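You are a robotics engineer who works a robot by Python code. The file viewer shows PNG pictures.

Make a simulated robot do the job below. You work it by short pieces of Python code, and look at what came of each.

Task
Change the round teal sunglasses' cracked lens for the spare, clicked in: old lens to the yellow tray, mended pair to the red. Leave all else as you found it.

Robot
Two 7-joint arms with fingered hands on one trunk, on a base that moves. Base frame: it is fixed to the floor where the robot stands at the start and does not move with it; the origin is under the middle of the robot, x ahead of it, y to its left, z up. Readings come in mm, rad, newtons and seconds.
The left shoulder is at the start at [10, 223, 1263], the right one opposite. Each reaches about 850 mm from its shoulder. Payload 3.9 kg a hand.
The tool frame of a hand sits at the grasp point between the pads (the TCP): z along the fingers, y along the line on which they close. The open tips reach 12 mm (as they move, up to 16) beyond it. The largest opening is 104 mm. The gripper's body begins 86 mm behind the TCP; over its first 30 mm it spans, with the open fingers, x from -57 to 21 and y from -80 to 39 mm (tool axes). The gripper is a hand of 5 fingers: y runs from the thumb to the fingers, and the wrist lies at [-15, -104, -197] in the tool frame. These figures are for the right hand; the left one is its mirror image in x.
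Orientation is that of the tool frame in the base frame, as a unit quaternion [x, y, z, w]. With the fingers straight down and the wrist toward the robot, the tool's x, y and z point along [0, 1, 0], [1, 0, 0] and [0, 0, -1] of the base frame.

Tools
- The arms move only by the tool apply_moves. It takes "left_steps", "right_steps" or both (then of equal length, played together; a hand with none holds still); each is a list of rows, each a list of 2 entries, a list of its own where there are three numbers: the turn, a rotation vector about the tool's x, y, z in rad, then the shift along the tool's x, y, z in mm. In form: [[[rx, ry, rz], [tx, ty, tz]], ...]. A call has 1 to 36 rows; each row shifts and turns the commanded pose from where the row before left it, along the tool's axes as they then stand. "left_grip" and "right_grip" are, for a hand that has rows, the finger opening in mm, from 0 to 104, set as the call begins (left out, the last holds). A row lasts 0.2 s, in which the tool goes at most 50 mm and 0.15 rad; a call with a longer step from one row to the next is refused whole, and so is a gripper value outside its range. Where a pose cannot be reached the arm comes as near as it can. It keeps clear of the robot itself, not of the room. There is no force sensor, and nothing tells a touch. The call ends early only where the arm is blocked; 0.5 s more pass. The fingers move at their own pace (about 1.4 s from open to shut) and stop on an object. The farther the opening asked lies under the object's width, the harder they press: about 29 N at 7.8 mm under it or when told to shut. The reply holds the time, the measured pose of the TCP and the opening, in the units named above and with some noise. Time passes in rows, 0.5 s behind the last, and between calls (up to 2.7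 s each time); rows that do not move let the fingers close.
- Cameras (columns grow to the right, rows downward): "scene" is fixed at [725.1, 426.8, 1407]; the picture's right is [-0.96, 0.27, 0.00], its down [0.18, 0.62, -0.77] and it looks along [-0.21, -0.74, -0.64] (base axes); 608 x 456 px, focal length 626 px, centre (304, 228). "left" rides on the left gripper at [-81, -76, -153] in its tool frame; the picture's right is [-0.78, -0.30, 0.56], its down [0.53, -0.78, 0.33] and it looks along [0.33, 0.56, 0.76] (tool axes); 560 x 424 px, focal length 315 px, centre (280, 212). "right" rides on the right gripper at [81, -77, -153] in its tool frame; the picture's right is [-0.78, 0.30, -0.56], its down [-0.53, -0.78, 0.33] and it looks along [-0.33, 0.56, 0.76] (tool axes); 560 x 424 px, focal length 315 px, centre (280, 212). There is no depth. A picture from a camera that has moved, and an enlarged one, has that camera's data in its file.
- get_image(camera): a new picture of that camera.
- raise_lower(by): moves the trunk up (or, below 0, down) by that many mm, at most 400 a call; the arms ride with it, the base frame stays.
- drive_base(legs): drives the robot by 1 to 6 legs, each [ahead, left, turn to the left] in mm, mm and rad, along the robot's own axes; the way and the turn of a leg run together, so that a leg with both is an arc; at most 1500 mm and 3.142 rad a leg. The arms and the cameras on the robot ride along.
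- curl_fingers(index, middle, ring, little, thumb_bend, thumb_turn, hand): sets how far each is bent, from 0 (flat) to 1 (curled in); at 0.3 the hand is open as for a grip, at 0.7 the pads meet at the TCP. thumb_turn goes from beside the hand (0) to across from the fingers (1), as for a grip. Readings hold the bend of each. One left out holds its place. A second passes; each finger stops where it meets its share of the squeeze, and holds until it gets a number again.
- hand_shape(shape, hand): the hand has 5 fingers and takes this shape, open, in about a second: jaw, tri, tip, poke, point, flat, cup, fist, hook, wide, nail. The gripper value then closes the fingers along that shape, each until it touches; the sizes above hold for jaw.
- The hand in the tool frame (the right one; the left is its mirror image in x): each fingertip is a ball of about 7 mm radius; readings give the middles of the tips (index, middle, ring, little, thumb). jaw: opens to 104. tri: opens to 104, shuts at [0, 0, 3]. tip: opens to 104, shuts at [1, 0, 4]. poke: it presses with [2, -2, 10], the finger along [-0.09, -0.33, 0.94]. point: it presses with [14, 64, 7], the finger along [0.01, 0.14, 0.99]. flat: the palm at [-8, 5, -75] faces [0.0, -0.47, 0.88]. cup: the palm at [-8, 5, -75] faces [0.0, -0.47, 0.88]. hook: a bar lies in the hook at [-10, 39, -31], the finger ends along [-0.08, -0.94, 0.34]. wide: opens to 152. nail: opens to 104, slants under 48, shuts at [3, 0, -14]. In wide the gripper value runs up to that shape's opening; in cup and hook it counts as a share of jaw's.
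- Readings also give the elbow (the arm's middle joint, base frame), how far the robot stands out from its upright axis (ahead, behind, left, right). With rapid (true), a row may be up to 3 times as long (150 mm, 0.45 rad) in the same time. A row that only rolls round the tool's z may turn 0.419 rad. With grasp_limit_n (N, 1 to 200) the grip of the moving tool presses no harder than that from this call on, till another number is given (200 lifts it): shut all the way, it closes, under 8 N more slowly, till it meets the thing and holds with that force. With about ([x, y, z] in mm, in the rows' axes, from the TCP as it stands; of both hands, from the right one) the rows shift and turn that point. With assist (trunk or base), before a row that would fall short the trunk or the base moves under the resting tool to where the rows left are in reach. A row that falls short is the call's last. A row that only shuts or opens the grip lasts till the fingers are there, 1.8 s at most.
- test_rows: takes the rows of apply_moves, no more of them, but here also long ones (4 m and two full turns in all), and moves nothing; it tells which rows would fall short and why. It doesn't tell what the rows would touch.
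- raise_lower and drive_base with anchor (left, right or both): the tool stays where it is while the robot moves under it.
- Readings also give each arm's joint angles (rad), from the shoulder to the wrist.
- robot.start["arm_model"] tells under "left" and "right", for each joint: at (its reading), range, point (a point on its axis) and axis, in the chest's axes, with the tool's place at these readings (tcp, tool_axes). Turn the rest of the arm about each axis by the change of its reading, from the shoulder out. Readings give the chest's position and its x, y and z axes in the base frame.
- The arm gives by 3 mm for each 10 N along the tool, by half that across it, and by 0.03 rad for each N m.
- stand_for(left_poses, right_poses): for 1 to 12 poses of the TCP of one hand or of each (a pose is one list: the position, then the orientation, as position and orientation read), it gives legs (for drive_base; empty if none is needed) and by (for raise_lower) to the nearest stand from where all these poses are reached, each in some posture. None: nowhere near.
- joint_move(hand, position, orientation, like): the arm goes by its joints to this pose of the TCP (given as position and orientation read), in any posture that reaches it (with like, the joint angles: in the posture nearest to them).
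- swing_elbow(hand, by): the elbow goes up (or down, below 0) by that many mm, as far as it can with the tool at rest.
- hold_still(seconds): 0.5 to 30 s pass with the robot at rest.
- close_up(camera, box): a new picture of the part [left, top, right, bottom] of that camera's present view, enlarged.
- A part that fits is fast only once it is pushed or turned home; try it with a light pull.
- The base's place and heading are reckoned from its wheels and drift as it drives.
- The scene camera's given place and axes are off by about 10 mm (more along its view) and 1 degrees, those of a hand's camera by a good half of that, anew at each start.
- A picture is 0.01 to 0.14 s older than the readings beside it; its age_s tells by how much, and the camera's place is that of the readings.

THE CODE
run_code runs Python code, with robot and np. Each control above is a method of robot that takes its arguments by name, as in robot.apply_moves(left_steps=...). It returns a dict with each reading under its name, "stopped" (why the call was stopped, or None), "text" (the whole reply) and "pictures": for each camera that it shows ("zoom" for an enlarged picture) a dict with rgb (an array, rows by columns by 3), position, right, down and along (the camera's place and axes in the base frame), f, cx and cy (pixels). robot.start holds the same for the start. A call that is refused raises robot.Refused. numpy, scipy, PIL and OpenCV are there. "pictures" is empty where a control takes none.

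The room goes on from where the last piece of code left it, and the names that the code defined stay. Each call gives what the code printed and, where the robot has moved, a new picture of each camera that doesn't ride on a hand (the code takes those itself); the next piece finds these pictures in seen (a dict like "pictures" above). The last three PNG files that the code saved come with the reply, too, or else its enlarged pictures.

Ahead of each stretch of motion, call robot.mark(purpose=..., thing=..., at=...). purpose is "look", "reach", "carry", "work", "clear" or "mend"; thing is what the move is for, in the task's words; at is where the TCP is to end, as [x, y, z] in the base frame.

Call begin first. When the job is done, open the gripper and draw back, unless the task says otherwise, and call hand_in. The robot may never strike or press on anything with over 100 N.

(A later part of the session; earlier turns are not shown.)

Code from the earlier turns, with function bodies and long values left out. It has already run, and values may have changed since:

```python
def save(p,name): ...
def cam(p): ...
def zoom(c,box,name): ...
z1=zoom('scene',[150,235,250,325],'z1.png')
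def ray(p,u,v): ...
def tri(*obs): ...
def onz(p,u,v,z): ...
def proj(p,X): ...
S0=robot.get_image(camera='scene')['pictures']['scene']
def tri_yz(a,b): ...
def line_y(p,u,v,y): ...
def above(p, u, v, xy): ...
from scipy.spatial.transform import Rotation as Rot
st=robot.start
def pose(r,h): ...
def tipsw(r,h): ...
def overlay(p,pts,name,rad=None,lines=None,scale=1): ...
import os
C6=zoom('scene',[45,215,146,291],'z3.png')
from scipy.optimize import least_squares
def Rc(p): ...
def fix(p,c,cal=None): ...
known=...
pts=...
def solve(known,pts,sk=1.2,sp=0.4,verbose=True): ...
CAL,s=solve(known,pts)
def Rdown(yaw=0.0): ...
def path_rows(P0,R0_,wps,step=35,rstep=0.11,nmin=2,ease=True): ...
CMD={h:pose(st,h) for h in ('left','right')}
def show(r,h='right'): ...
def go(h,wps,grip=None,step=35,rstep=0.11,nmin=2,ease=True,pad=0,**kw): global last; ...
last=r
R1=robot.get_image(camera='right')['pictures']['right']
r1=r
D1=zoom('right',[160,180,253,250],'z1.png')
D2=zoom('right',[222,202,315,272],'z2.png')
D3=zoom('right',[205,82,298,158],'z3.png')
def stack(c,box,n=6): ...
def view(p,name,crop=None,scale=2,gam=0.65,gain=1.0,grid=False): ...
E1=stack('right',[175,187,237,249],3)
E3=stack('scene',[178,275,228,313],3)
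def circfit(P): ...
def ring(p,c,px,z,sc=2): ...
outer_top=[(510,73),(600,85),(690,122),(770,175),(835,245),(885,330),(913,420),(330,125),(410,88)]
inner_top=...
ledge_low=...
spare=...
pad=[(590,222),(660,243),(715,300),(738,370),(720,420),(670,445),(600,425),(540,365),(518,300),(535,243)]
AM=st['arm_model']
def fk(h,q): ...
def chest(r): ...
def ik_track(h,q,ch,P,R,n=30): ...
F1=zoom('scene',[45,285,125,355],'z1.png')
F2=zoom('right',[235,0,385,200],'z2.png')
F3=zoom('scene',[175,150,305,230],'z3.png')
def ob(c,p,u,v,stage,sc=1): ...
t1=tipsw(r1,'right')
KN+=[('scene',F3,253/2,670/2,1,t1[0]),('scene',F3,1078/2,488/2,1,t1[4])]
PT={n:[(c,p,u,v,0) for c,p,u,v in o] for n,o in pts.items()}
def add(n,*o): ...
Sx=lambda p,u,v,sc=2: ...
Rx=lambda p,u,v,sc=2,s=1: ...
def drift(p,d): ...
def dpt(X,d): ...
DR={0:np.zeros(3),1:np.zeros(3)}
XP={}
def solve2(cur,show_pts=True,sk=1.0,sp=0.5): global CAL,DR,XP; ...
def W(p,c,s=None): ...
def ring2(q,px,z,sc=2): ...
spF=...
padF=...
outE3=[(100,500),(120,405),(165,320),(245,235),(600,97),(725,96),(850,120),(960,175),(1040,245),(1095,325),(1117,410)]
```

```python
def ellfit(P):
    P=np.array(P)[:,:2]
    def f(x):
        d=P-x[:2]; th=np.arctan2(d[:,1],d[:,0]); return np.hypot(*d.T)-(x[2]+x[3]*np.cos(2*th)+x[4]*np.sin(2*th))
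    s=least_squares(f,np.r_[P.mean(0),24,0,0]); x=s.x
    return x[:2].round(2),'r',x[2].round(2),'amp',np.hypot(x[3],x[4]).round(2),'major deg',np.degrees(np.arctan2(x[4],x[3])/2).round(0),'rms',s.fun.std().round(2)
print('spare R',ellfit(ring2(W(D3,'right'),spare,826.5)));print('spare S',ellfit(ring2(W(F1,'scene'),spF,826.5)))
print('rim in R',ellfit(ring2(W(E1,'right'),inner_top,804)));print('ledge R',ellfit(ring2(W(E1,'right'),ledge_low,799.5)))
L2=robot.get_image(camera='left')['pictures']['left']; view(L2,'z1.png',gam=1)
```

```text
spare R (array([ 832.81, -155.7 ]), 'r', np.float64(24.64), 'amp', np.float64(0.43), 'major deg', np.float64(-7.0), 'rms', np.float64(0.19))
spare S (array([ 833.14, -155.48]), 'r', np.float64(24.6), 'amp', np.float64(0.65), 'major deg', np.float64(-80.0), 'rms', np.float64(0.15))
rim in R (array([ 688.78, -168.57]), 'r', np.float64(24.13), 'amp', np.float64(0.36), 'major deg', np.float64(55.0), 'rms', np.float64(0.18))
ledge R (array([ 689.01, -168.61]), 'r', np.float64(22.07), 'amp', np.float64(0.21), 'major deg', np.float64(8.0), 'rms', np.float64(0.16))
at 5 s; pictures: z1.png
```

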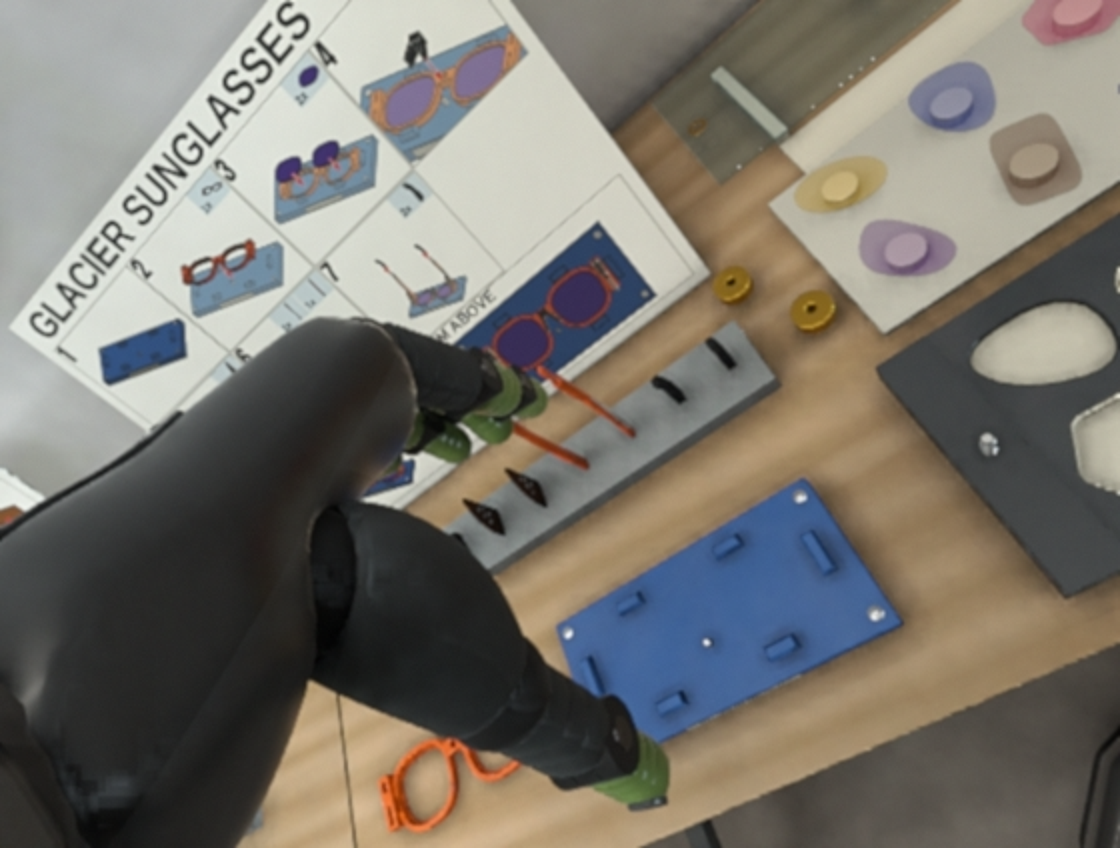

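```python
def chest_after(dx,dy,dth):
    c,Cx=chest(last); b=c+Cx@np.array([29.,0,0]); Rz=Rot.from_euler('z',dth).as_matrix()
    return b+[dx,dy,0]+Rz@(c-b),Rz@Cx
rad=np.radians
seqR=[((689,-169,860),14.5),((689,-169,812),14.5),((760,-165,860),-25),((845,-156,826),-67),((820,-270,840),-40),((845,-156,826),-67),((760,-165,860),-10),((690,-175,812),45),((600,-250,900),20),((690,-175,812),45),((820,-200,870),20),((960,-180,815),0)]
seqL=[((800,50,950),-35),((833,-155,833),-67),((780,110,930),-67),((720,-100,930),-120),((690,-175,818),-135),((720,60,950),-80)]
def sim(stand,verbose=True):
    ch=chest_after(*stand)
    for h,seq in (('right',seqR),('left',seqL)):
        q=last[h+'_joint angles']
        for P,y in seq:
            q,e,el,wr=ik_track(h,q,ch,P,Rdown(rad(y)),n=12)
            print(h[0],P,y,'err',round(e,1),'elbow',el.round(0),'q',q.round(2))
for stand in [(90,40,-0.3),(110,20,-0.15)]:
    print(stand); sim(stand)
```

```text
(90, 40, -0.3)
r (689, -169, 860) 14.5 err 0.0 elbow [ 305. -193.  959.] q [-0.05  0.39 -0.08  2.08  0.59 -1.34 -0.27]
r (689, -169, 812) 14.5 err 0.0 elbow [ 295. -181.  956.] q [-0.09  0.37 -0.1   1.96  0.57 -1.2  -0.34]
r (760, -165, 860) -25 err 0.0 elbow [384. -87. 939.] q [ 0.09  0.01 -0.12  1.95 -0.14 -1.41  0.24]
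r (845, -156, 826) -67 err 0.0 elbow [494. -22. 979.] q [ 0.38 -0.29 -0.08  1.37 -0.78 -1.42  0.99]
r (820, -270, 840) -40 err 0.0 elbow [ 454. -118.  960.] q [ 0.33  0.02  0.03  1.57 -0.21 -1.29  0.36]
r (845, -156, 826) -67 err 0.0 elbow [494. -20. 980.] q [ 0.38 -0.3  -0.08  1.37 -0.79 -1.42  0.98]
r (760, -165, 860) -10 err 0.0 elbow [ 379. -113.  940.] q [ 0.1   0.08 -0.09  1.94  0.1  -1.39  0.01]
r (690, -175, 812) 45 err 0.0 elbow [ 328. -223.  971.] q [ 0.06  0.47 -0.13  1.78  0.98 -1.34 -0.89]
r (600, -250, 900) 20 err 0.0 elbow [ 230. -230.  996.] q [-0.27  0.57  0.32  2.18  1.   -1.4  -0.51]
r (690, -175, 812) 45 err 0.0 elbow [ 328. -226.  973.] q [ 0.06  0.48 -0.14  1.78  0.98 -1.33 -0.88]
r (820, -200, 870) 20 err 0.0 elbow [ 440. -207.  982.] q [ 0.39  0.31 -0.17  1.59  0.66 -1.34 -0.46]
r (960, -180, 815) 0 err 0.0 elbow [ 557. -147. 1031.] q [ 0.73  0.03 -0.23  0.87  0.29 -0.94 -0.18]
l (800, 50, 950) -35 err 0.0 elbow [650. 371. 990.] q [ 0.51  0.26 -0.76  2.05  0.23 -1.65  0.58]
l (833, -155, 833) -67 err 0.0 elbow [ 673.  219. 1043.] q [ 0.78 -0.16 -0.95  0.96  0.55 -0.94 -0.03]
l (780, 110, 930) -67 err 0.0 elbow [ 656.  480. 1024.] q [ 0.48  0.61 -0.73  2.12  0.77 -1.32  0.1 ]
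l (720, -100, 930) -120 err 0.0 elbow [ 712.  269. 1058.] q [ 0.87  0.02 -1.03  1.41  1.18 -1.36 -0.72]
l (690, -175, 818) -135 err 0.0 elbow [ 659.  162. 1076.] q [ 0.87 -0.34 -1.1   0.66  1.26 -1.2  -1.31]
l (720, 60, 950) -80 err 0.0 elbow [ 678.  440. 1024.] q [ 0.59  0.5  -0.88  2.17  0.81 -1.39  0.08]
(110, 20, -0.15)
r (689, -169, 860) 14.5 err 0.0 elbow [ 302. -214.  969.] q [-0.3   0.39  0.08  2.25  0.56 -1.29 -0.2 ]
r (689, -169, 812) 14.5 err 0.0 elbow [ 292. -202.  968.] q [-0.33  0.36  0.05  2.12  0.53 -1.14 -0.27]
r (760, -165, 860) -25 err 0.0 elbow [385. -90. 935.] q [-0.08 -0.02 -0.    2.13 -0.19 -1.43  0.25]
r (845, -156, 826) -67 err 0.0 elbow [497. -15. 964.] q [ 0.24 -0.31  0.03  1.6  -0.84 -1.45  0.94]
r (820, -270, 840) -40 err 0.0 elbow [ 459. -118.  943.] q [ 0.16  0.02  0.19  1.79 -0.23 -1.34  0.34]
r (845, -156, 826) -67 err 0.0 elbow [498. -13. 965.] q [ 0.24 -0.32  0.04  1.6  -0.85 -1.44  0.93]
r (760, -165, 860) -10 err 0.0 elbow [ 380. -121.  936.] q [-0.08  0.07  0.04  2.13  0.06 -1.4   0.03]
r (690, -175, 812) 45 err 0.0 elbow [ 325. -252.  981.] q [-0.21  0.51  0.04  1.97  0.98 -1.26 -0.81]
r (600, -250, 900) 20 err 0.0 elbow [ 221. -238. 1019.] q [-0.6   0.49  0.56  2.33  1.03 -1.31 -0.51]
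r (690, -175, 812) 45 err 0.0 elbow [ 325. -256.  983.] q [-0.21  0.53  0.03  1.97  0.98 -1.25 -0.8 ]
r (820, -200, 870) 20 err 0.0 elbow [ 441. -235.  969.] q [ 0.17  0.4  -0.02  1.82  0.66 -1.36 -0.35]
r (960, -180, 815) 0 err 0.0 elbow [ 555. -168.  988.] q [ 0.5   0.14 -0.13  1.23  0.24 -1.07 -0.09]
l (800, 50, 950) -35 err 0.0 elbow [635. 365. 988.] q [ 0.52  0.2  -0.84  2.04  0.25 -1.63  0.53]
l (833, -155, 833) -67 err 0.0 elbow [ 663.  214. 1042.] q [ 0.76 -0.24 -1.03  0.97  0.56 -0.94 -0.07]
l (780, 110, 930) -67 err 0.0 elbow [ 637.  471. 1020.] q [ 0.54  0.53 -0.82  2.09  0.8  -1.33  0.03]
l (720, -100, 930) -120 err 0.0 elbow [ 702.  266. 1058.] q [ 0.87 -0.06 -1.1   1.41  1.19 -1.37 -0.75]
l (690, -175, 818) -135 err 14.0 elbow [ 656.  165. 1072.] q [ 0.84 -0.4  -1.2   0.68  1.28 -1.22 -1.33]
l (720, 60, 950) -80 err 0.0 elbow [ 664.  438. 1027.] q [ 0.64  0.44 -0.98  2.15  0.85 -1.38  0.03]
at 5 s; pictures: none, as the robot has not moved
```

```python
robot.mark(purpose='reach',thing='spare lens',at=[841,230,1010])
r=robot.drive_base(legs=[[100,-5,-0.35]],anchor='right'); last=r
print(r['text'])
R2=robot.get_image(camera='right')['pictures']['right']; view(R2,'z1.png',gam=1)
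L3=robot.get_image(camera='left')['pictures']['left']; view(L3,'z2.png',gam=1)
```

```text
t: 8.7
left_position: [835.4, 202.8, 1012.2]
left_orientation: [0.817, 0.576, 0.0, 0.0]
left_opening: 103.9
left_shape: jaw
left_bend: [0.3, 0.3, 0.3, 0.3, 0.3, 0.97]
left_fingertips: [[-5.6, 57.8, 3.2], [11.0, 59.0, 4.4], [27.7, 59.9, 0.0], [43.0, 57.3, -18.9], [-0.2, -59.3, 2.1]]
left_joint angles: [0.236, 0.723, -0.147, 2.398, 0.581, -1.751, 0.606]
left_elbow: [627.8, 466.9, 1027.5]
right_position: [617.1, -196.1, 923.9]
right_orientation: [0.704, 0.71, -0.001, 0.0]
right_opening: 103.5
right_shape: jaw
right_bend: [0.3, 0.3, 0.3, 0.3, 0.3, 0.97]
right_fingertips: [[6.5, 58.4, 3.2], [-11.9, 58.7, 4.2], [-28.2, 58.5, -0.1], [-42.8, 57.4, -18.9], [-0.8, -59.5, 2.1]]
right_joint angles: [-0.195, 0.326, -0.077, 2.484, 0.363, -1.574, 0.024]
right_elbow: [257.8, -215.3, 954.0]
trunk travel left (down, up): [-377.0, 14.0]
robot x, y, heading: [396.3, 82.7, -0.338]
stands out: [447.0, 314.0, 515.0, 389.0]
chest position: [370.7, 92.8, 1262.9]
chest axes: [[0.9421, -0.3352, -0.0008], [0.3352, 0.9421, -0.0006], [0.0009, 0.0003, 1.0]]
at 9 s; pictures: scene, z1.png, z2.png
```

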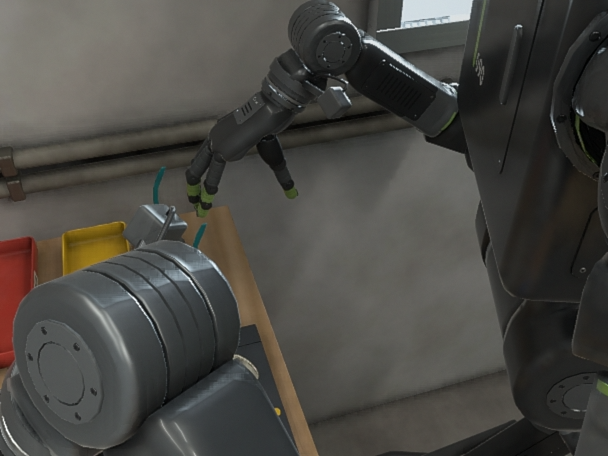

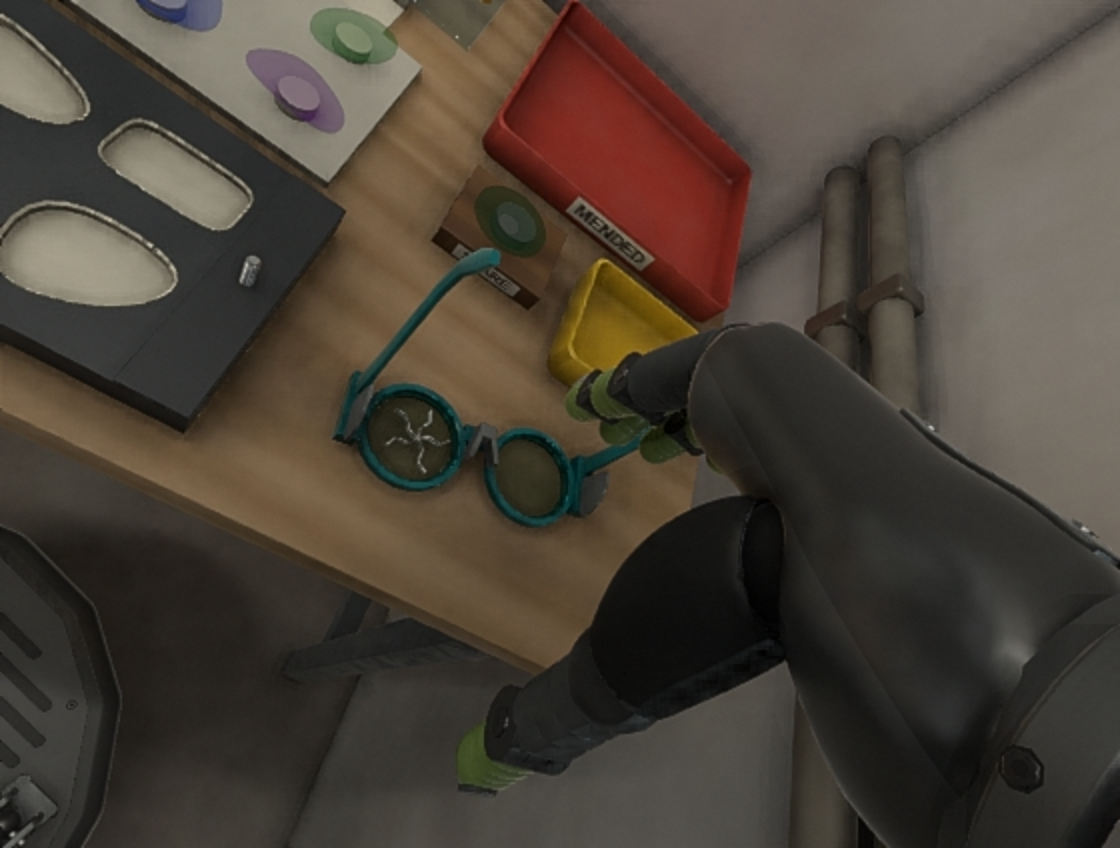

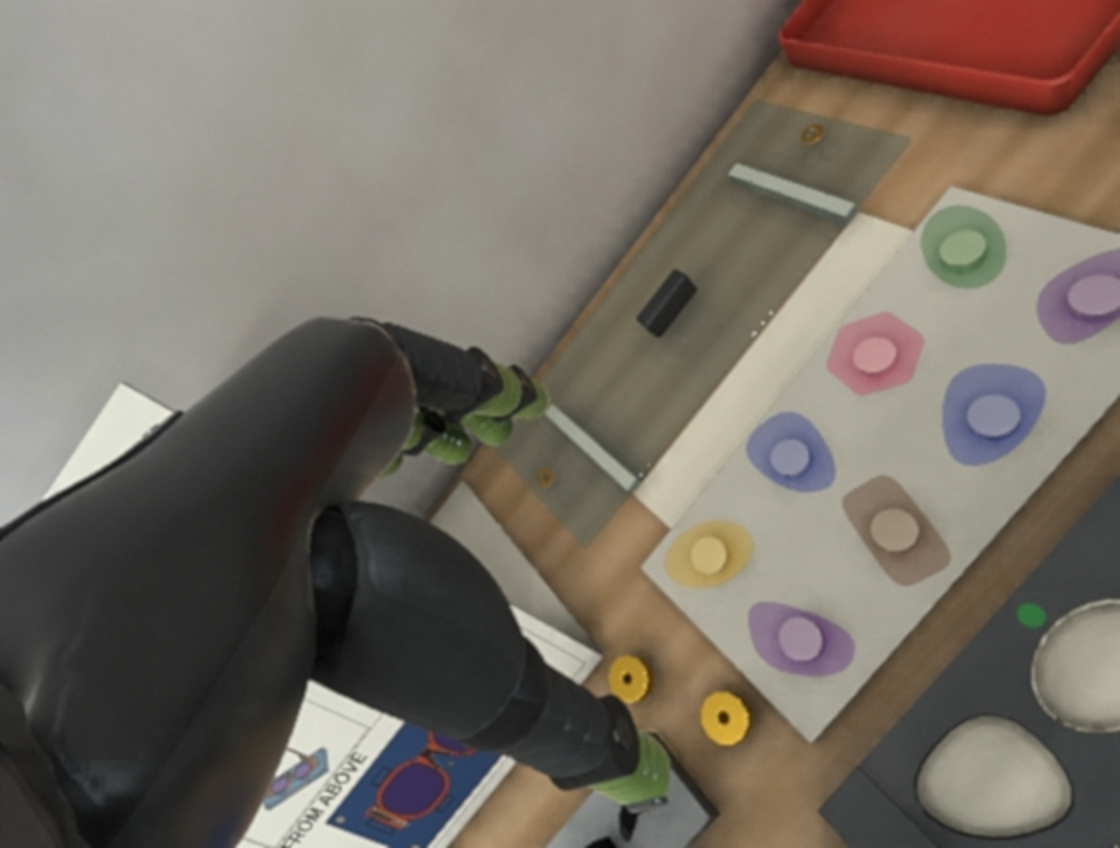

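```python
r2=last
rs=[robot.get_image(camera='scene') for _ in range(3)]
print(rs[0].keys()); print([x.get('right_position') for x in rs],[x.get('t') for x in rs])
G1=zoom('right',[160,180,253,250],'t.png'); G3=zoom('right',[205,82,298,158],'t.png'); os.remove('t.png')
robot.mark(purpose='reach',thing='spare lens',at=[833,-153,833])
r=robot.hand_shape(shape='tri',hand='left'); last=r
print(r['text'])
L4=robot.get_image(camera='left')['pictures']['left']; view(L4,'z1.png',gam=1)
```

```text
dict_keys(['stopped', 'text', 'taken', 'pictures'])
[None, None, None] [None, None, None]
t: 9.6
left_position: [835.0, 203.0, 1012.3]
left_orientation: [0.817, 0.577, 0.0, 0.0]
left_opening: 102.0
left_shape: tri
left_bend: [0.31, 0.3, 0.92, 0.92, 0.3, 0.97]
left_fingertips: [[-10.2, 58.5, 3.4], [9.6, 59.4, 3.6], [25.0, -7.4, -49.5], [36.9, -8.6, -55.4], [-0.2, -59.3, 2.1]]
left_joint angles: [0.234, 0.723, -0.147, 2.398, 0.581, -1.751, 0.607]
left_elbow: [627.8, 466.9, 1027.5]
right_position: [617.0, -196.4, 924.0]
right_orientation: [0.704, 0.71, -0.001, 0.0]
right_opening: 103.5
right_shape: jaw
right_bend: [0.3, 0.3, 0.3, 0.3, 0.3, 0.97]
right_fingertips: [[6.5, 58.4, 3.2], [-11.9, 58.7, 4.2], [-28.2, 58.5, -0.1], [-42.8, 57.4, -18.9], [-0.8, -59.5, 2.1]]
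right_joint angles: [-0.194, 0.326, -0.077, 2.484, 0.363, -1.574, 0.024]
right_elbow: [259.2, -214.8, 954.1]
trunk travel left (down, up): [-377.0, 14.0]
robot x, y, heading: [396.2, 82.8, -0.338]
stands out: [446.0, 314.0, 515.0, 389.0]
chest position: [370.3, 92.7, 1262.9]
chest axes: [[0.9423, -0.3347, -0.0006], [0.3347, 0.9423, -0.0005], [0.0008, 0.0002, 1.0]]
at 10 s; pictures: scene, z1.png
```

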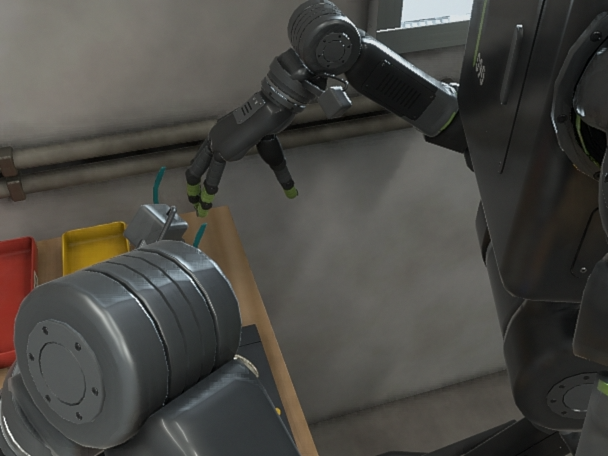

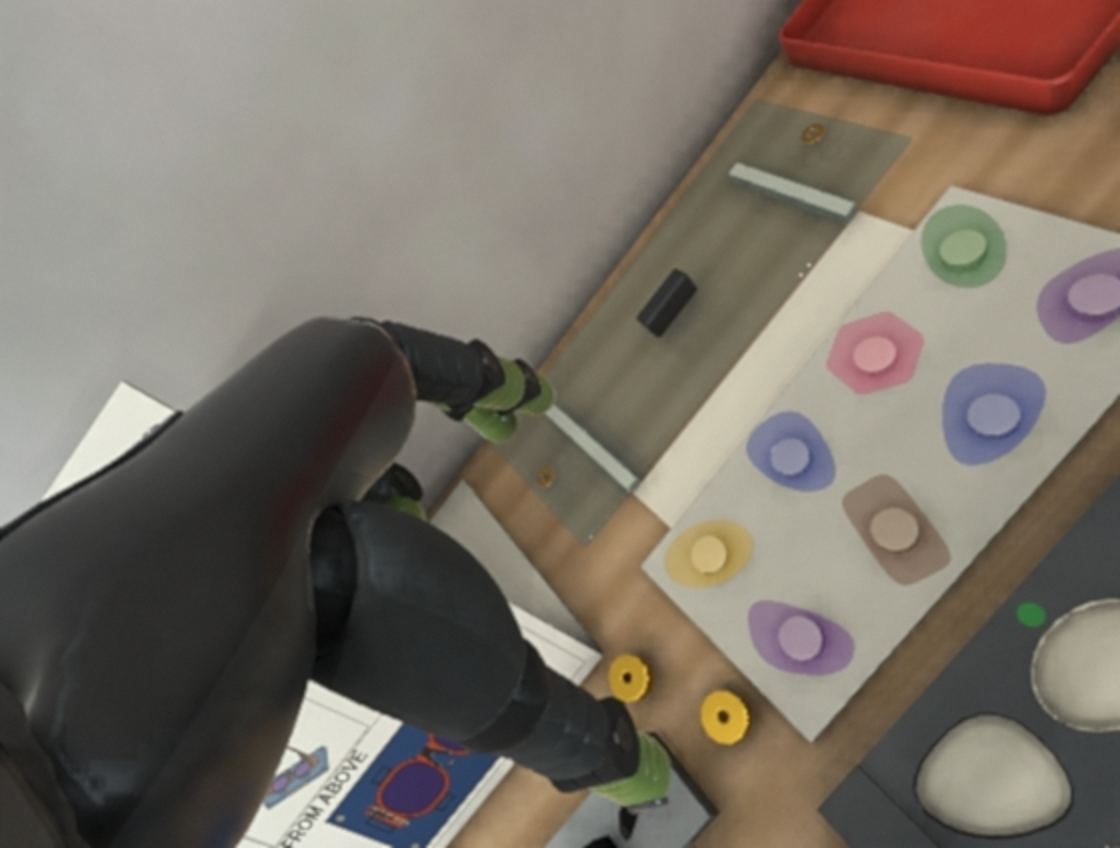

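```python
import cv2
def match(pa,pb,u,v,w=25,s=30):
    A=cv2.cvtColor(np.clip(pa['rgb'],0,255).astype(np.uint8),cv2.COLOR_RGB2GRAY);B=cv2.cvtColor(np.clip(pb['rgb'],0,255).astype(np.uint8),cv2.COLOR_RGB2GRAY)
    A=cv2.copyMakeBorder(A,80,80,80,80,cv2.BORDER_REPLICATE);B=cv2.copyMakeBorder(B,80,80,80,80,cv2.BORDER_REPLICATE)
    x,y=int(round(u))+80,int(round(v))+80
    m=cv2.matchTemplate(B[y-w-s:y+w+s+1,x-w-s:x+w+s+1],A[y-w:y+w+1,x-w:x+w+1],cv2.TM_CCOEFF_NORMED)
    j,i=np.unravel_index(m.argmax(),m.shape); return u+i-s,v+j-s,m.max()
DR[2]=np.zeros(3)
for n in list(PT):
    for c,p,u,v,s in list(PT[n]):
        for pa,pb in ((D1,G1),(D3,G3)):
            if p is pa:
                uu,vv,sc=match(pa,pb,u,v)
                if sc>0.9: add(n,('right',pb,uu,vv,2)); print(n,uu-u,vv-v,round(sc,2))
solve2(2,False)
print({n:XP[n].round(1) for n in ('contact','b_nl','b_nl0','eL_top','tipL')})
CMD['left']=pose(last,'left'); CMD['right']=pose(last,'right')
CMD['left']=(CMD['left'][0],Rdown(-0.3425)); CMD['right']=(CMD['right'][0],CMD['right'][1])
sp=XP['contact']
rows=path_rows(*CMD['left'],[([835,-40,950],Rdown(rad(-52))),([sp[0],sp[1],872],Rdown(rad(-67)))])
print(robot.test_rows(left_steps=rows)['text'])
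```

```text
b_nl 4.0 -4.0 0.99
b_fl 3.0 -4.0 0.94
b_fr 2.0 -4.0 0.98
b_nr 3.0 -5.0 0.95
b_nl0 4.0 -4.0 1.0
eL_top 7.0 -6.0 0.98
eL_bot 7.0 -6.0 0.99
eL_topt 6.0 -5.0 0.99
tipL 7.0 -3.0 0.95
contact 3.0 -4.0 0.98
cost 21.3 n 82
scene [0.11 0.42 0.15] [-2.5  3.2 -8.7]
right [0.67 0.14 0.54] [ 4.8 -1.2 -6.4]
left [0.09 0.21 0.24] [-1.5 -3.6  0. ]
{0: array([-3.144,  2.081,  0.016]), 1: array([1.064, 4.905, 0.01 ]), 2: array([0., 0., 0.])}
known res [-0.2  0.4  0.4 -0.3 -0.8 -0.6  0.1  0.4  0.   0.1 -0.8 -0.6  0.3  0.2
  0.1  0.8  0.1 -0.  -0.3 -0.1 -0.3  0.1 -0.7 -0.3  0.8 -0.2]
{'contact': array([ 834.4, -149.9,  822.8]), 'b_nl': array([ 808. , -119.2,  813.8]), 'b_nl0': array([ 807.7, -118.9,  799.2]), 'eL_top': array([ 667.7, -132.7,  808.3]), 'tipL': array([ 678.8, -134.9,  945.9])}
every row is in reach
left fingertips at the last pose, as now bent (base frame): [[849.0, -207.0, 868.0], [866.0, -200.0, 867.0], [855.0, -134.0, 921.0], [865.0, -127.0, 926.0], [811.0, -95.0, 869.0]]
at 10 s; pictures: scene
```

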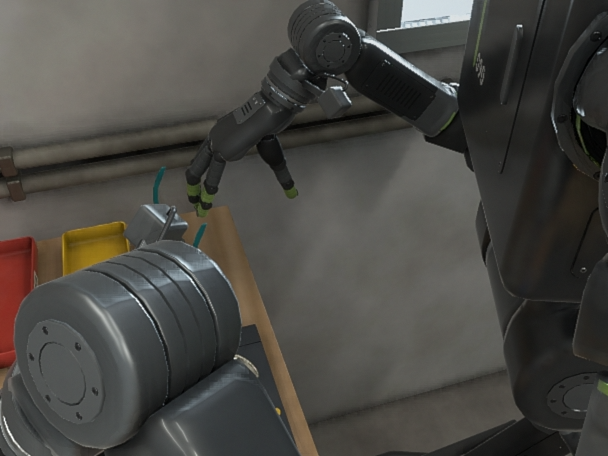

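```python
r=go('left',[([835,-40,950],Rdown(rad(-52))),([sp[0],sp[1],872],Rdown(rad(-67)))],grip=66); r3=r
print(r['left_fingertips'], r['right_position'], r['chest position'])
L5=robot.get_image(camera='left')['pictures']['left']; view(L5,'z1.png',gam=0.9)
H1=zoom('right',[190,20,330,160],'z2.png'); view(H1,'z2.png',gam=0.8)
```

```text
t 13.6 stopped None left [ 834.5 -149.   871.8] rot [  0.26  -0.09 -66.93] open 65.3 elbow [694.7, 232.3, 1016.7] q [0.696, 0.099, -0.899, 1.414, 0.559, -1.143, 0.059]
 err [ 0.1  0.9 -0.2] 14 rows
[[-9.1, 39.6, 4.2], [8.3, 39.6, 4.0], [24.7, -8.2, -55.2], [36.8, -8.2, -61.0], [0.2, -40.5, 2.7]] [616.7, -197.7, 923.0] [370.2, 91.0, 1264.2]
at 14 s; pictures: scene, z1.png, z2.png
```

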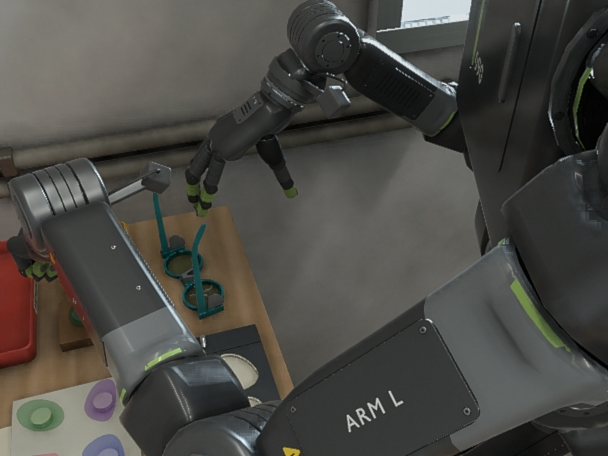

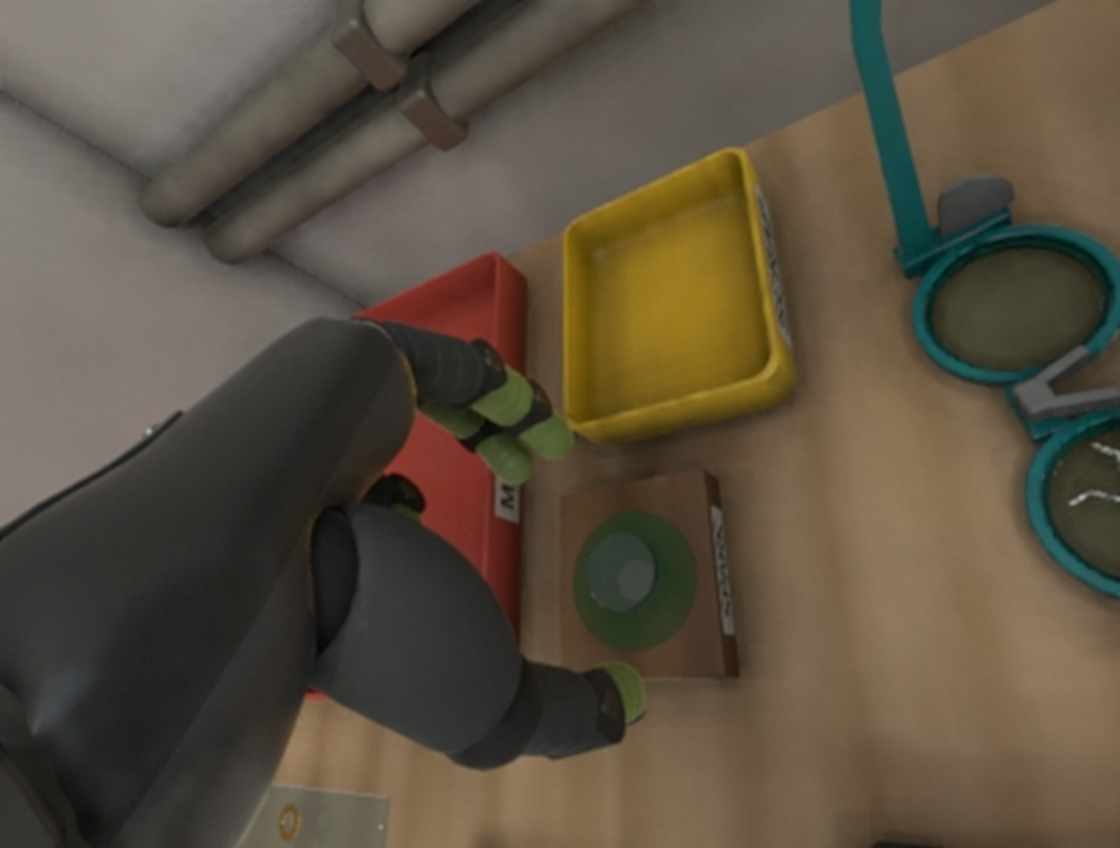

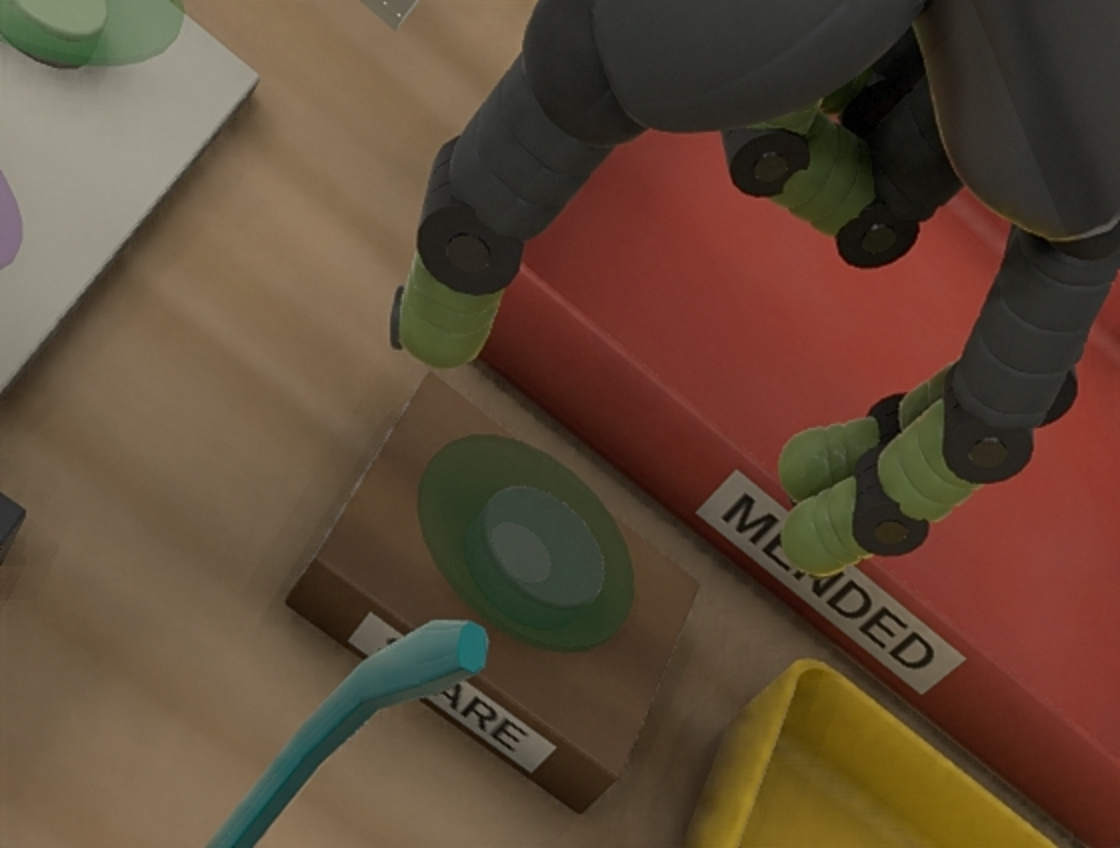

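```python
H2=zoom('left',[260,225,400,345],'z1.png'); view(H2,'z1.png',gam=0.75)
H3=zoom('left',[225,170,318,250],'z2.png'); view(H3,'z2.png',gam=0.75)
H4=zoom('left',[420,70,560,260],'z3.png'); view(H4,'z3.png',gam=0.75)
```

```text
at 14 s; pictures: z1.png, z2.png, z3.png
```

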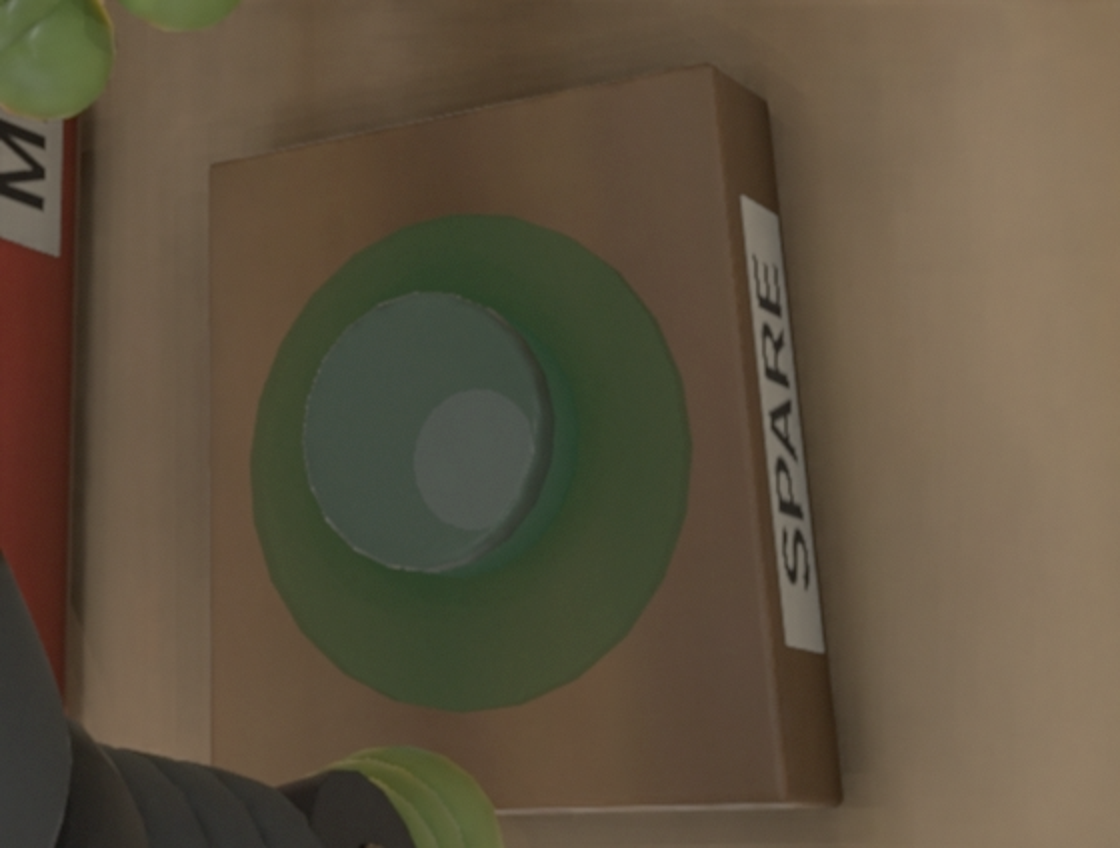

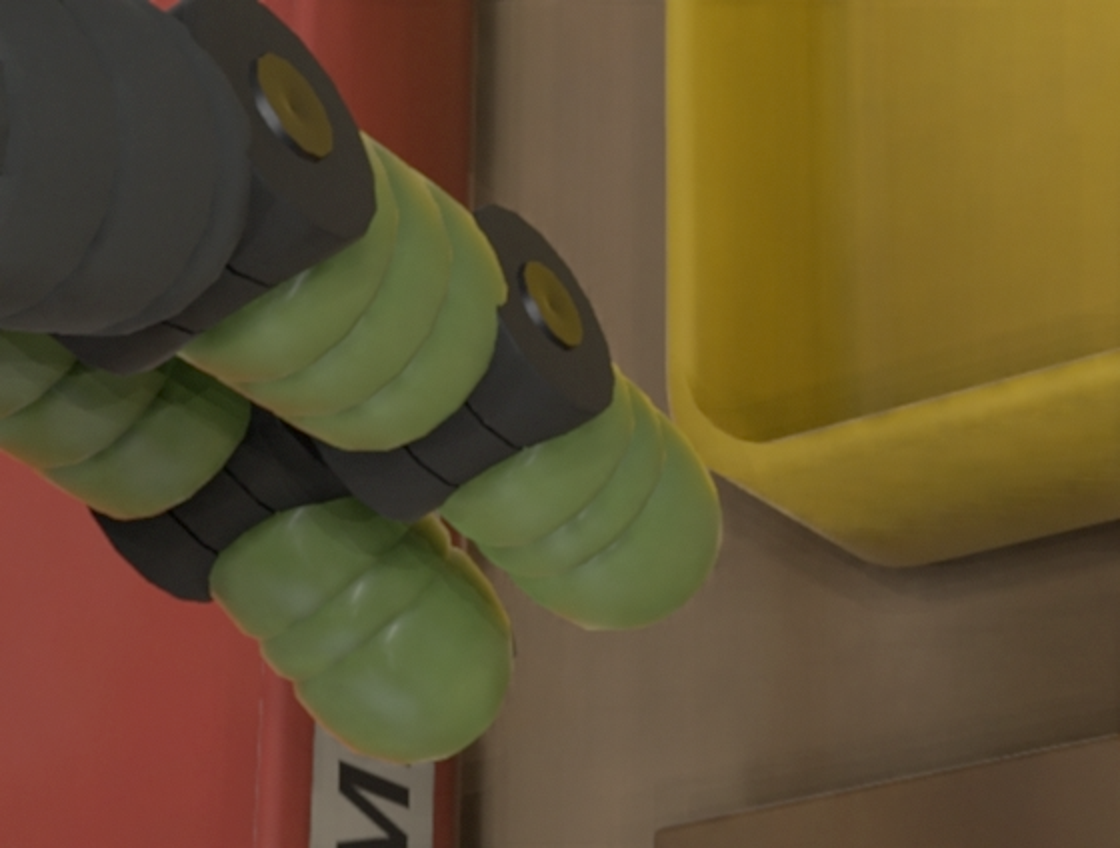

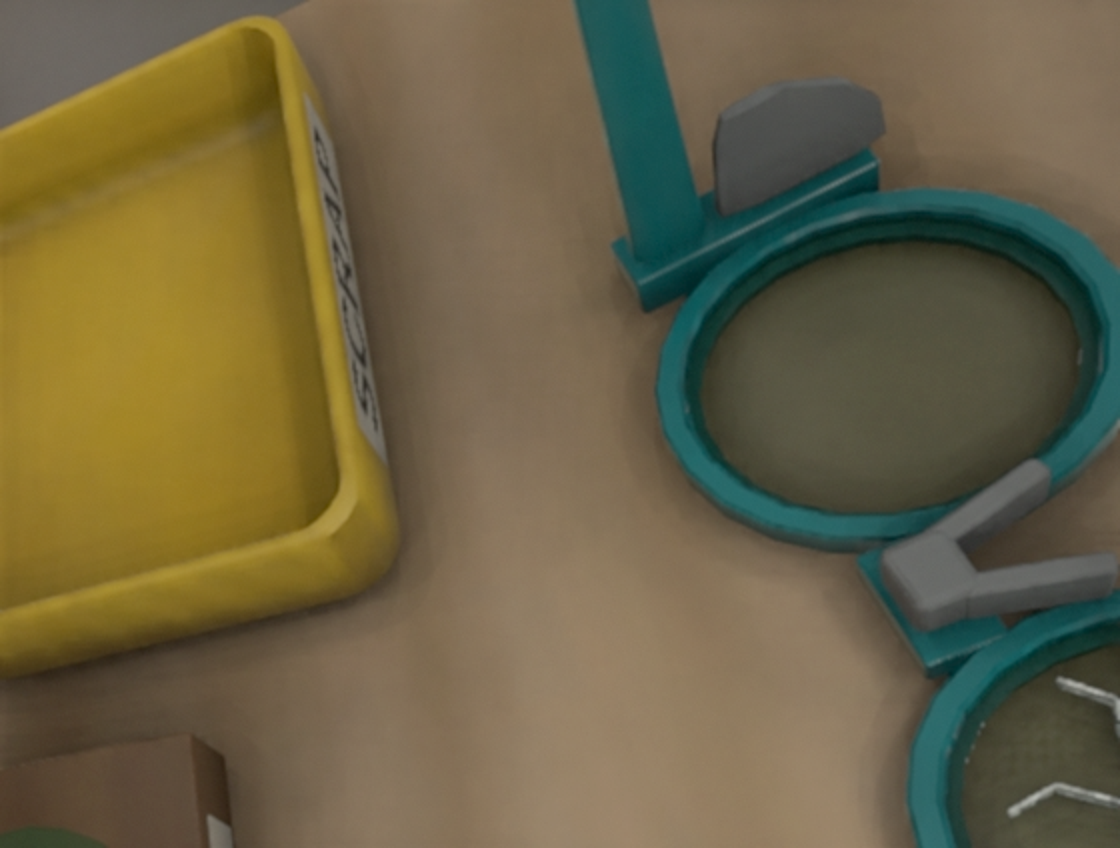

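```python
tl3=tipsw(r3,'left')
KN+=[('left',H3,618/2,528/2,2,tl3[0]),('left',H3,403/2,655/2,2,tl3[1]),('left',H2,395/2,850/2,2,tl3[4]),
     ('right',H1,444/2,323/2,2,tl3[4]),('right',H1,820/2,538/2,2,tl3[0]),('right',H1,814/2,465/2,2,tl3[1])]
Lx=lambda p,u,v,sc=2,s=2: ob('left',p,u,v,s,sc)
add('b_fr',Lx(H2,210,165),Rx(H1,700,584,s=2)); add('b_nr',Lx(H2,712,65),Rx(H1,619,777,s=2)); add('b_nl',Lx(H2,780,803),Rx(H1,318,560,s=2)); add('b_nl0',Lx(H2,842,802),Rx(H1,285,603,s=2))
add('b_nr0',Lx(H2,767,103),Rx(H1,581,813,s=2),Rx(D3,694,826)); add('b_fl',Rx(H1,429,372,s=2))
add('contact',Lx(H2,476,459),Rx(H1,521,552,s=2))
add('eR_topt',Lx(H4,638,285)); add('cA3',Lx(H4,1058,682)); add('cB3',Lx(H4,1010,813)); add('cB2',Lx(H4,1058,788))
add('ynr',Lx(H4,268,24)); add('y_nl',Lx(H4,340,520)); add('y_fl',Lx(H3,700,435)); add('r_nr',Lx(L5,495,257)); add('yfr',Lx(L5,571,228))
add('eR_top',Lx(H4,877,163),Rx(D2,787,657))
add('clamp',Lx(L5,428,95))
solve2(2,True)
spL=[(251,470),(262,390),(300,308),(360,250),(430,217),(500,215),(570,237),(630,285),(672,355),(691,440),(683,520),(660,590),(620,645),(560,690),(490,711),(420,707),(350,682),(295,630),(262,555)]
for z in (825,826,827,828): print(z,circfit(ring2(W(H2,'left'),spL,z))[:2],circfit(ring2(W(D3,'right',1),spare,z))[:2],circfit(ring2(W(F1,'scene'),spF,z))[:2])
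```

```text
cost 49.4 n 140
scene [0.03 0.44 0.13] [ -3.2   2.1 -10.3]
right [ 0.66 -0.01  0.67] [ 5.4 -2.1 -7.9]
left [ 0.08 -0.16  0.13] [-0.3 -4.  -0. ]
{0: array([-3.363,  2.211,  0.017]), 1: array([1.572, 5.253, 0.013]), 2: array([0., 0., 0.])}
known res [-0.1  0.5  0.4 -0.1 -1.  -0.6  0.1  0.4  0.1 -0.  -0.8  0.2  0.2  0.9
 -0.1  1.4  0.3 -0.  -0.6  0.3 -0.   0.4 -1.  -0.1  0.3 -0.2 -0.2 -1.
  0.  -0.  -0.5  0.7  0.  -1.  -0.  -0.   0.2  0.1]
clamp [ 916.7 -379.5  881.6] [1.3 1.6 1.4] res 3.3
ynr [ 783.3 -317.2  826.5] [0.8 1.1 1.3] res 1.1
yfr [ 866.8 -314.6  825.9] [1.1 1.3 1.4] res 0.9
tc [ 624.3 -350.9  800. ] [1.4 1.7 1.7] res 0.5
crack [ 691.1 -165.6  803.4] [1.2 0.7 1.7] res 0.4
dot [640.8  48.9 818.9] [1.4 1.4 1.8] res 0.2
pin [703.7 -61.8 834.8] [1.2 1.  1.6] res 0.8
box [636.3 -79.8 818.3] [1.1 1.1 1.8] res 1.0
b_nl [ 808.4 -117.5  815.2] [0.8 0.5 1. ] res 1.5
b_fl [ 871.1 -115.   815. ] [1.  0.5 1.1] res 1.7
b_fr [ 874.  -186.2  814.4] [1.  0.7 1.2] res 1.9
b_nr [ 810.8 -188.3  815.1] [0.8 0.6 1.1] res 1.6
b_nl0 [ 808.  -117.3  800.5] [0.8 0.5 1.1] res 1.9
cE1 [ 686.8 -170.8  803.2] [0.6 0.7 1.2] res 0.1
cE2 [ 679.4 -171.8  803.8] [0.6 0.8 1.2] res 0.1
cE3 [ 676.4 -177.3  804.6] [0.6 0.8 1.2] res 0.1
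cD1 [ 686.1 -162.4  803.4] [0.6 0.7 1.2] res 0.3
eL_top [ 668.  -131.6  809.2] [0.6 0.6 1.1] res 0.4
eL_bot [ 668.1 -131.   800.3] [0.6 0.6 1.1] res 0.3
eL_topt [ 700.7 -122.5  809.9] [0.6 0.6 1. ] res 0.5
eR_topt [ 735.4 -252.   808.6] [0.6 0.9 1.3] res 0.6
tipL [ 679.3 -134.1  946.9] [0.7 0.7 0.8] res 0.7
r_nl [ 903.3 -110.   827.3] [1.7 1.3 1.8] res 0.9
r_nr [ 909.5 -315.   828.1] [1.9 2.2 2.2] res 1.6
y_fl [ 863.8 -213.9  825.8] [1.  1.  1.4] res 1.9
y_nl [ 778.6 -213.2  828.7] [0.9 1.  1.5] res 2.2
contact [ 834.7 -148.3  824.1] [0.9 0.5 1. ] res 2.0
cB2 [ 702.8 -167.2  803.8] [0.6 0.6 1.2] res 0.5
cB3 [ 708.1 -164.4  804.1] [0.6 0.6 1.1] res 0.2
cA3 [ 699.7 -180.5  804.4] [0.5 0.6 1.2] res 0.4
b_nr0 [ 810.4 -188.   800.8] [1.1 0.7 1.6] res 1.2
eR_top [ 702.3 -260.9  808.6] [0.6 1.  1.5] res 0.3
825 (array([ 836.08, -148.63]), np.float64(24.65)) (array([ 837.41, -148.63]), np.float64(24.9)) (array([ 835.11, -150.92]), np.float64(24.7))
826 (array([ 835.55, -148.45]), np.float64(24.53)) (array([ 836.26, -148.5 ]), np.float64(24.8)) (array([ 834.91, -149.92]), np.float64(24.66))
827 (array([ 835.02, -148.28]), np.float64(24.41)) (array([ 835.11, -148.37]), np.float64(24.71)) (array([ 834.71, -148.92]), np.float64(24.62))
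828 (array([ 834.49, -148.1 ]), np.float64(24.28)) (array([ 833.96, -148.25]), np.float64(24.61)) (array([ 834.5 , -147.92]), np.float64(24.57))
at 14 s; pictures: none, as the robot has not moved
```

```python
tv=lambda y: np.array([np.cos(rad(y)),np.sin(rad(y)),0]); av=lambda y: np.array([-np.sin(rad(y)),np.cos(rad(y)),0])
tgt=np.array([834.7,-148.3,831.2])+0.9*tv(-67)
off=pose(last,'left')[0]-CMD['left'][0]
robot.mark(purpose='reach',thing='spare lens',at=tgt.round(0).tolist())
r=go('left',[(tgt-off*0.7,Rdown(rad(-67)))],grip=60,step=14); r4=r
print(tgt,tipsw(r,'left').round(1))
H5=zoom('right',[205,60,315,160],'z1.png'); view(H5,'z1.png',gam=0.75)
H6=zoom('left',[230,195,380,350],'z2.png'); view(H6,'z2.png',gam=0.75)
```

```text
t 14.7 stopped None left [ 835.5 -149.   830.1] rot [  0.26   0.09 -66.93] open 58.9 elbow [685.8, 229.6, 1008.4] q [0.658, 0.087, -0.915, 1.319, 0.545, -1.038, 0.021]
 err [ 0.5  0.8 -1.2] 4 rows
[ 835.05165802 -149.12845437  831.2       ] [[ 841.9 -186.5  825.9]
 [ 857.3 -180.   825.9]
 [ 854.9 -132.   885.4]
 [ 864.9 -127.6  892.2]
 [ 821.2 -114.2  827.2]]
at 15 s; pictures: scene, z1.png, z2.png
```

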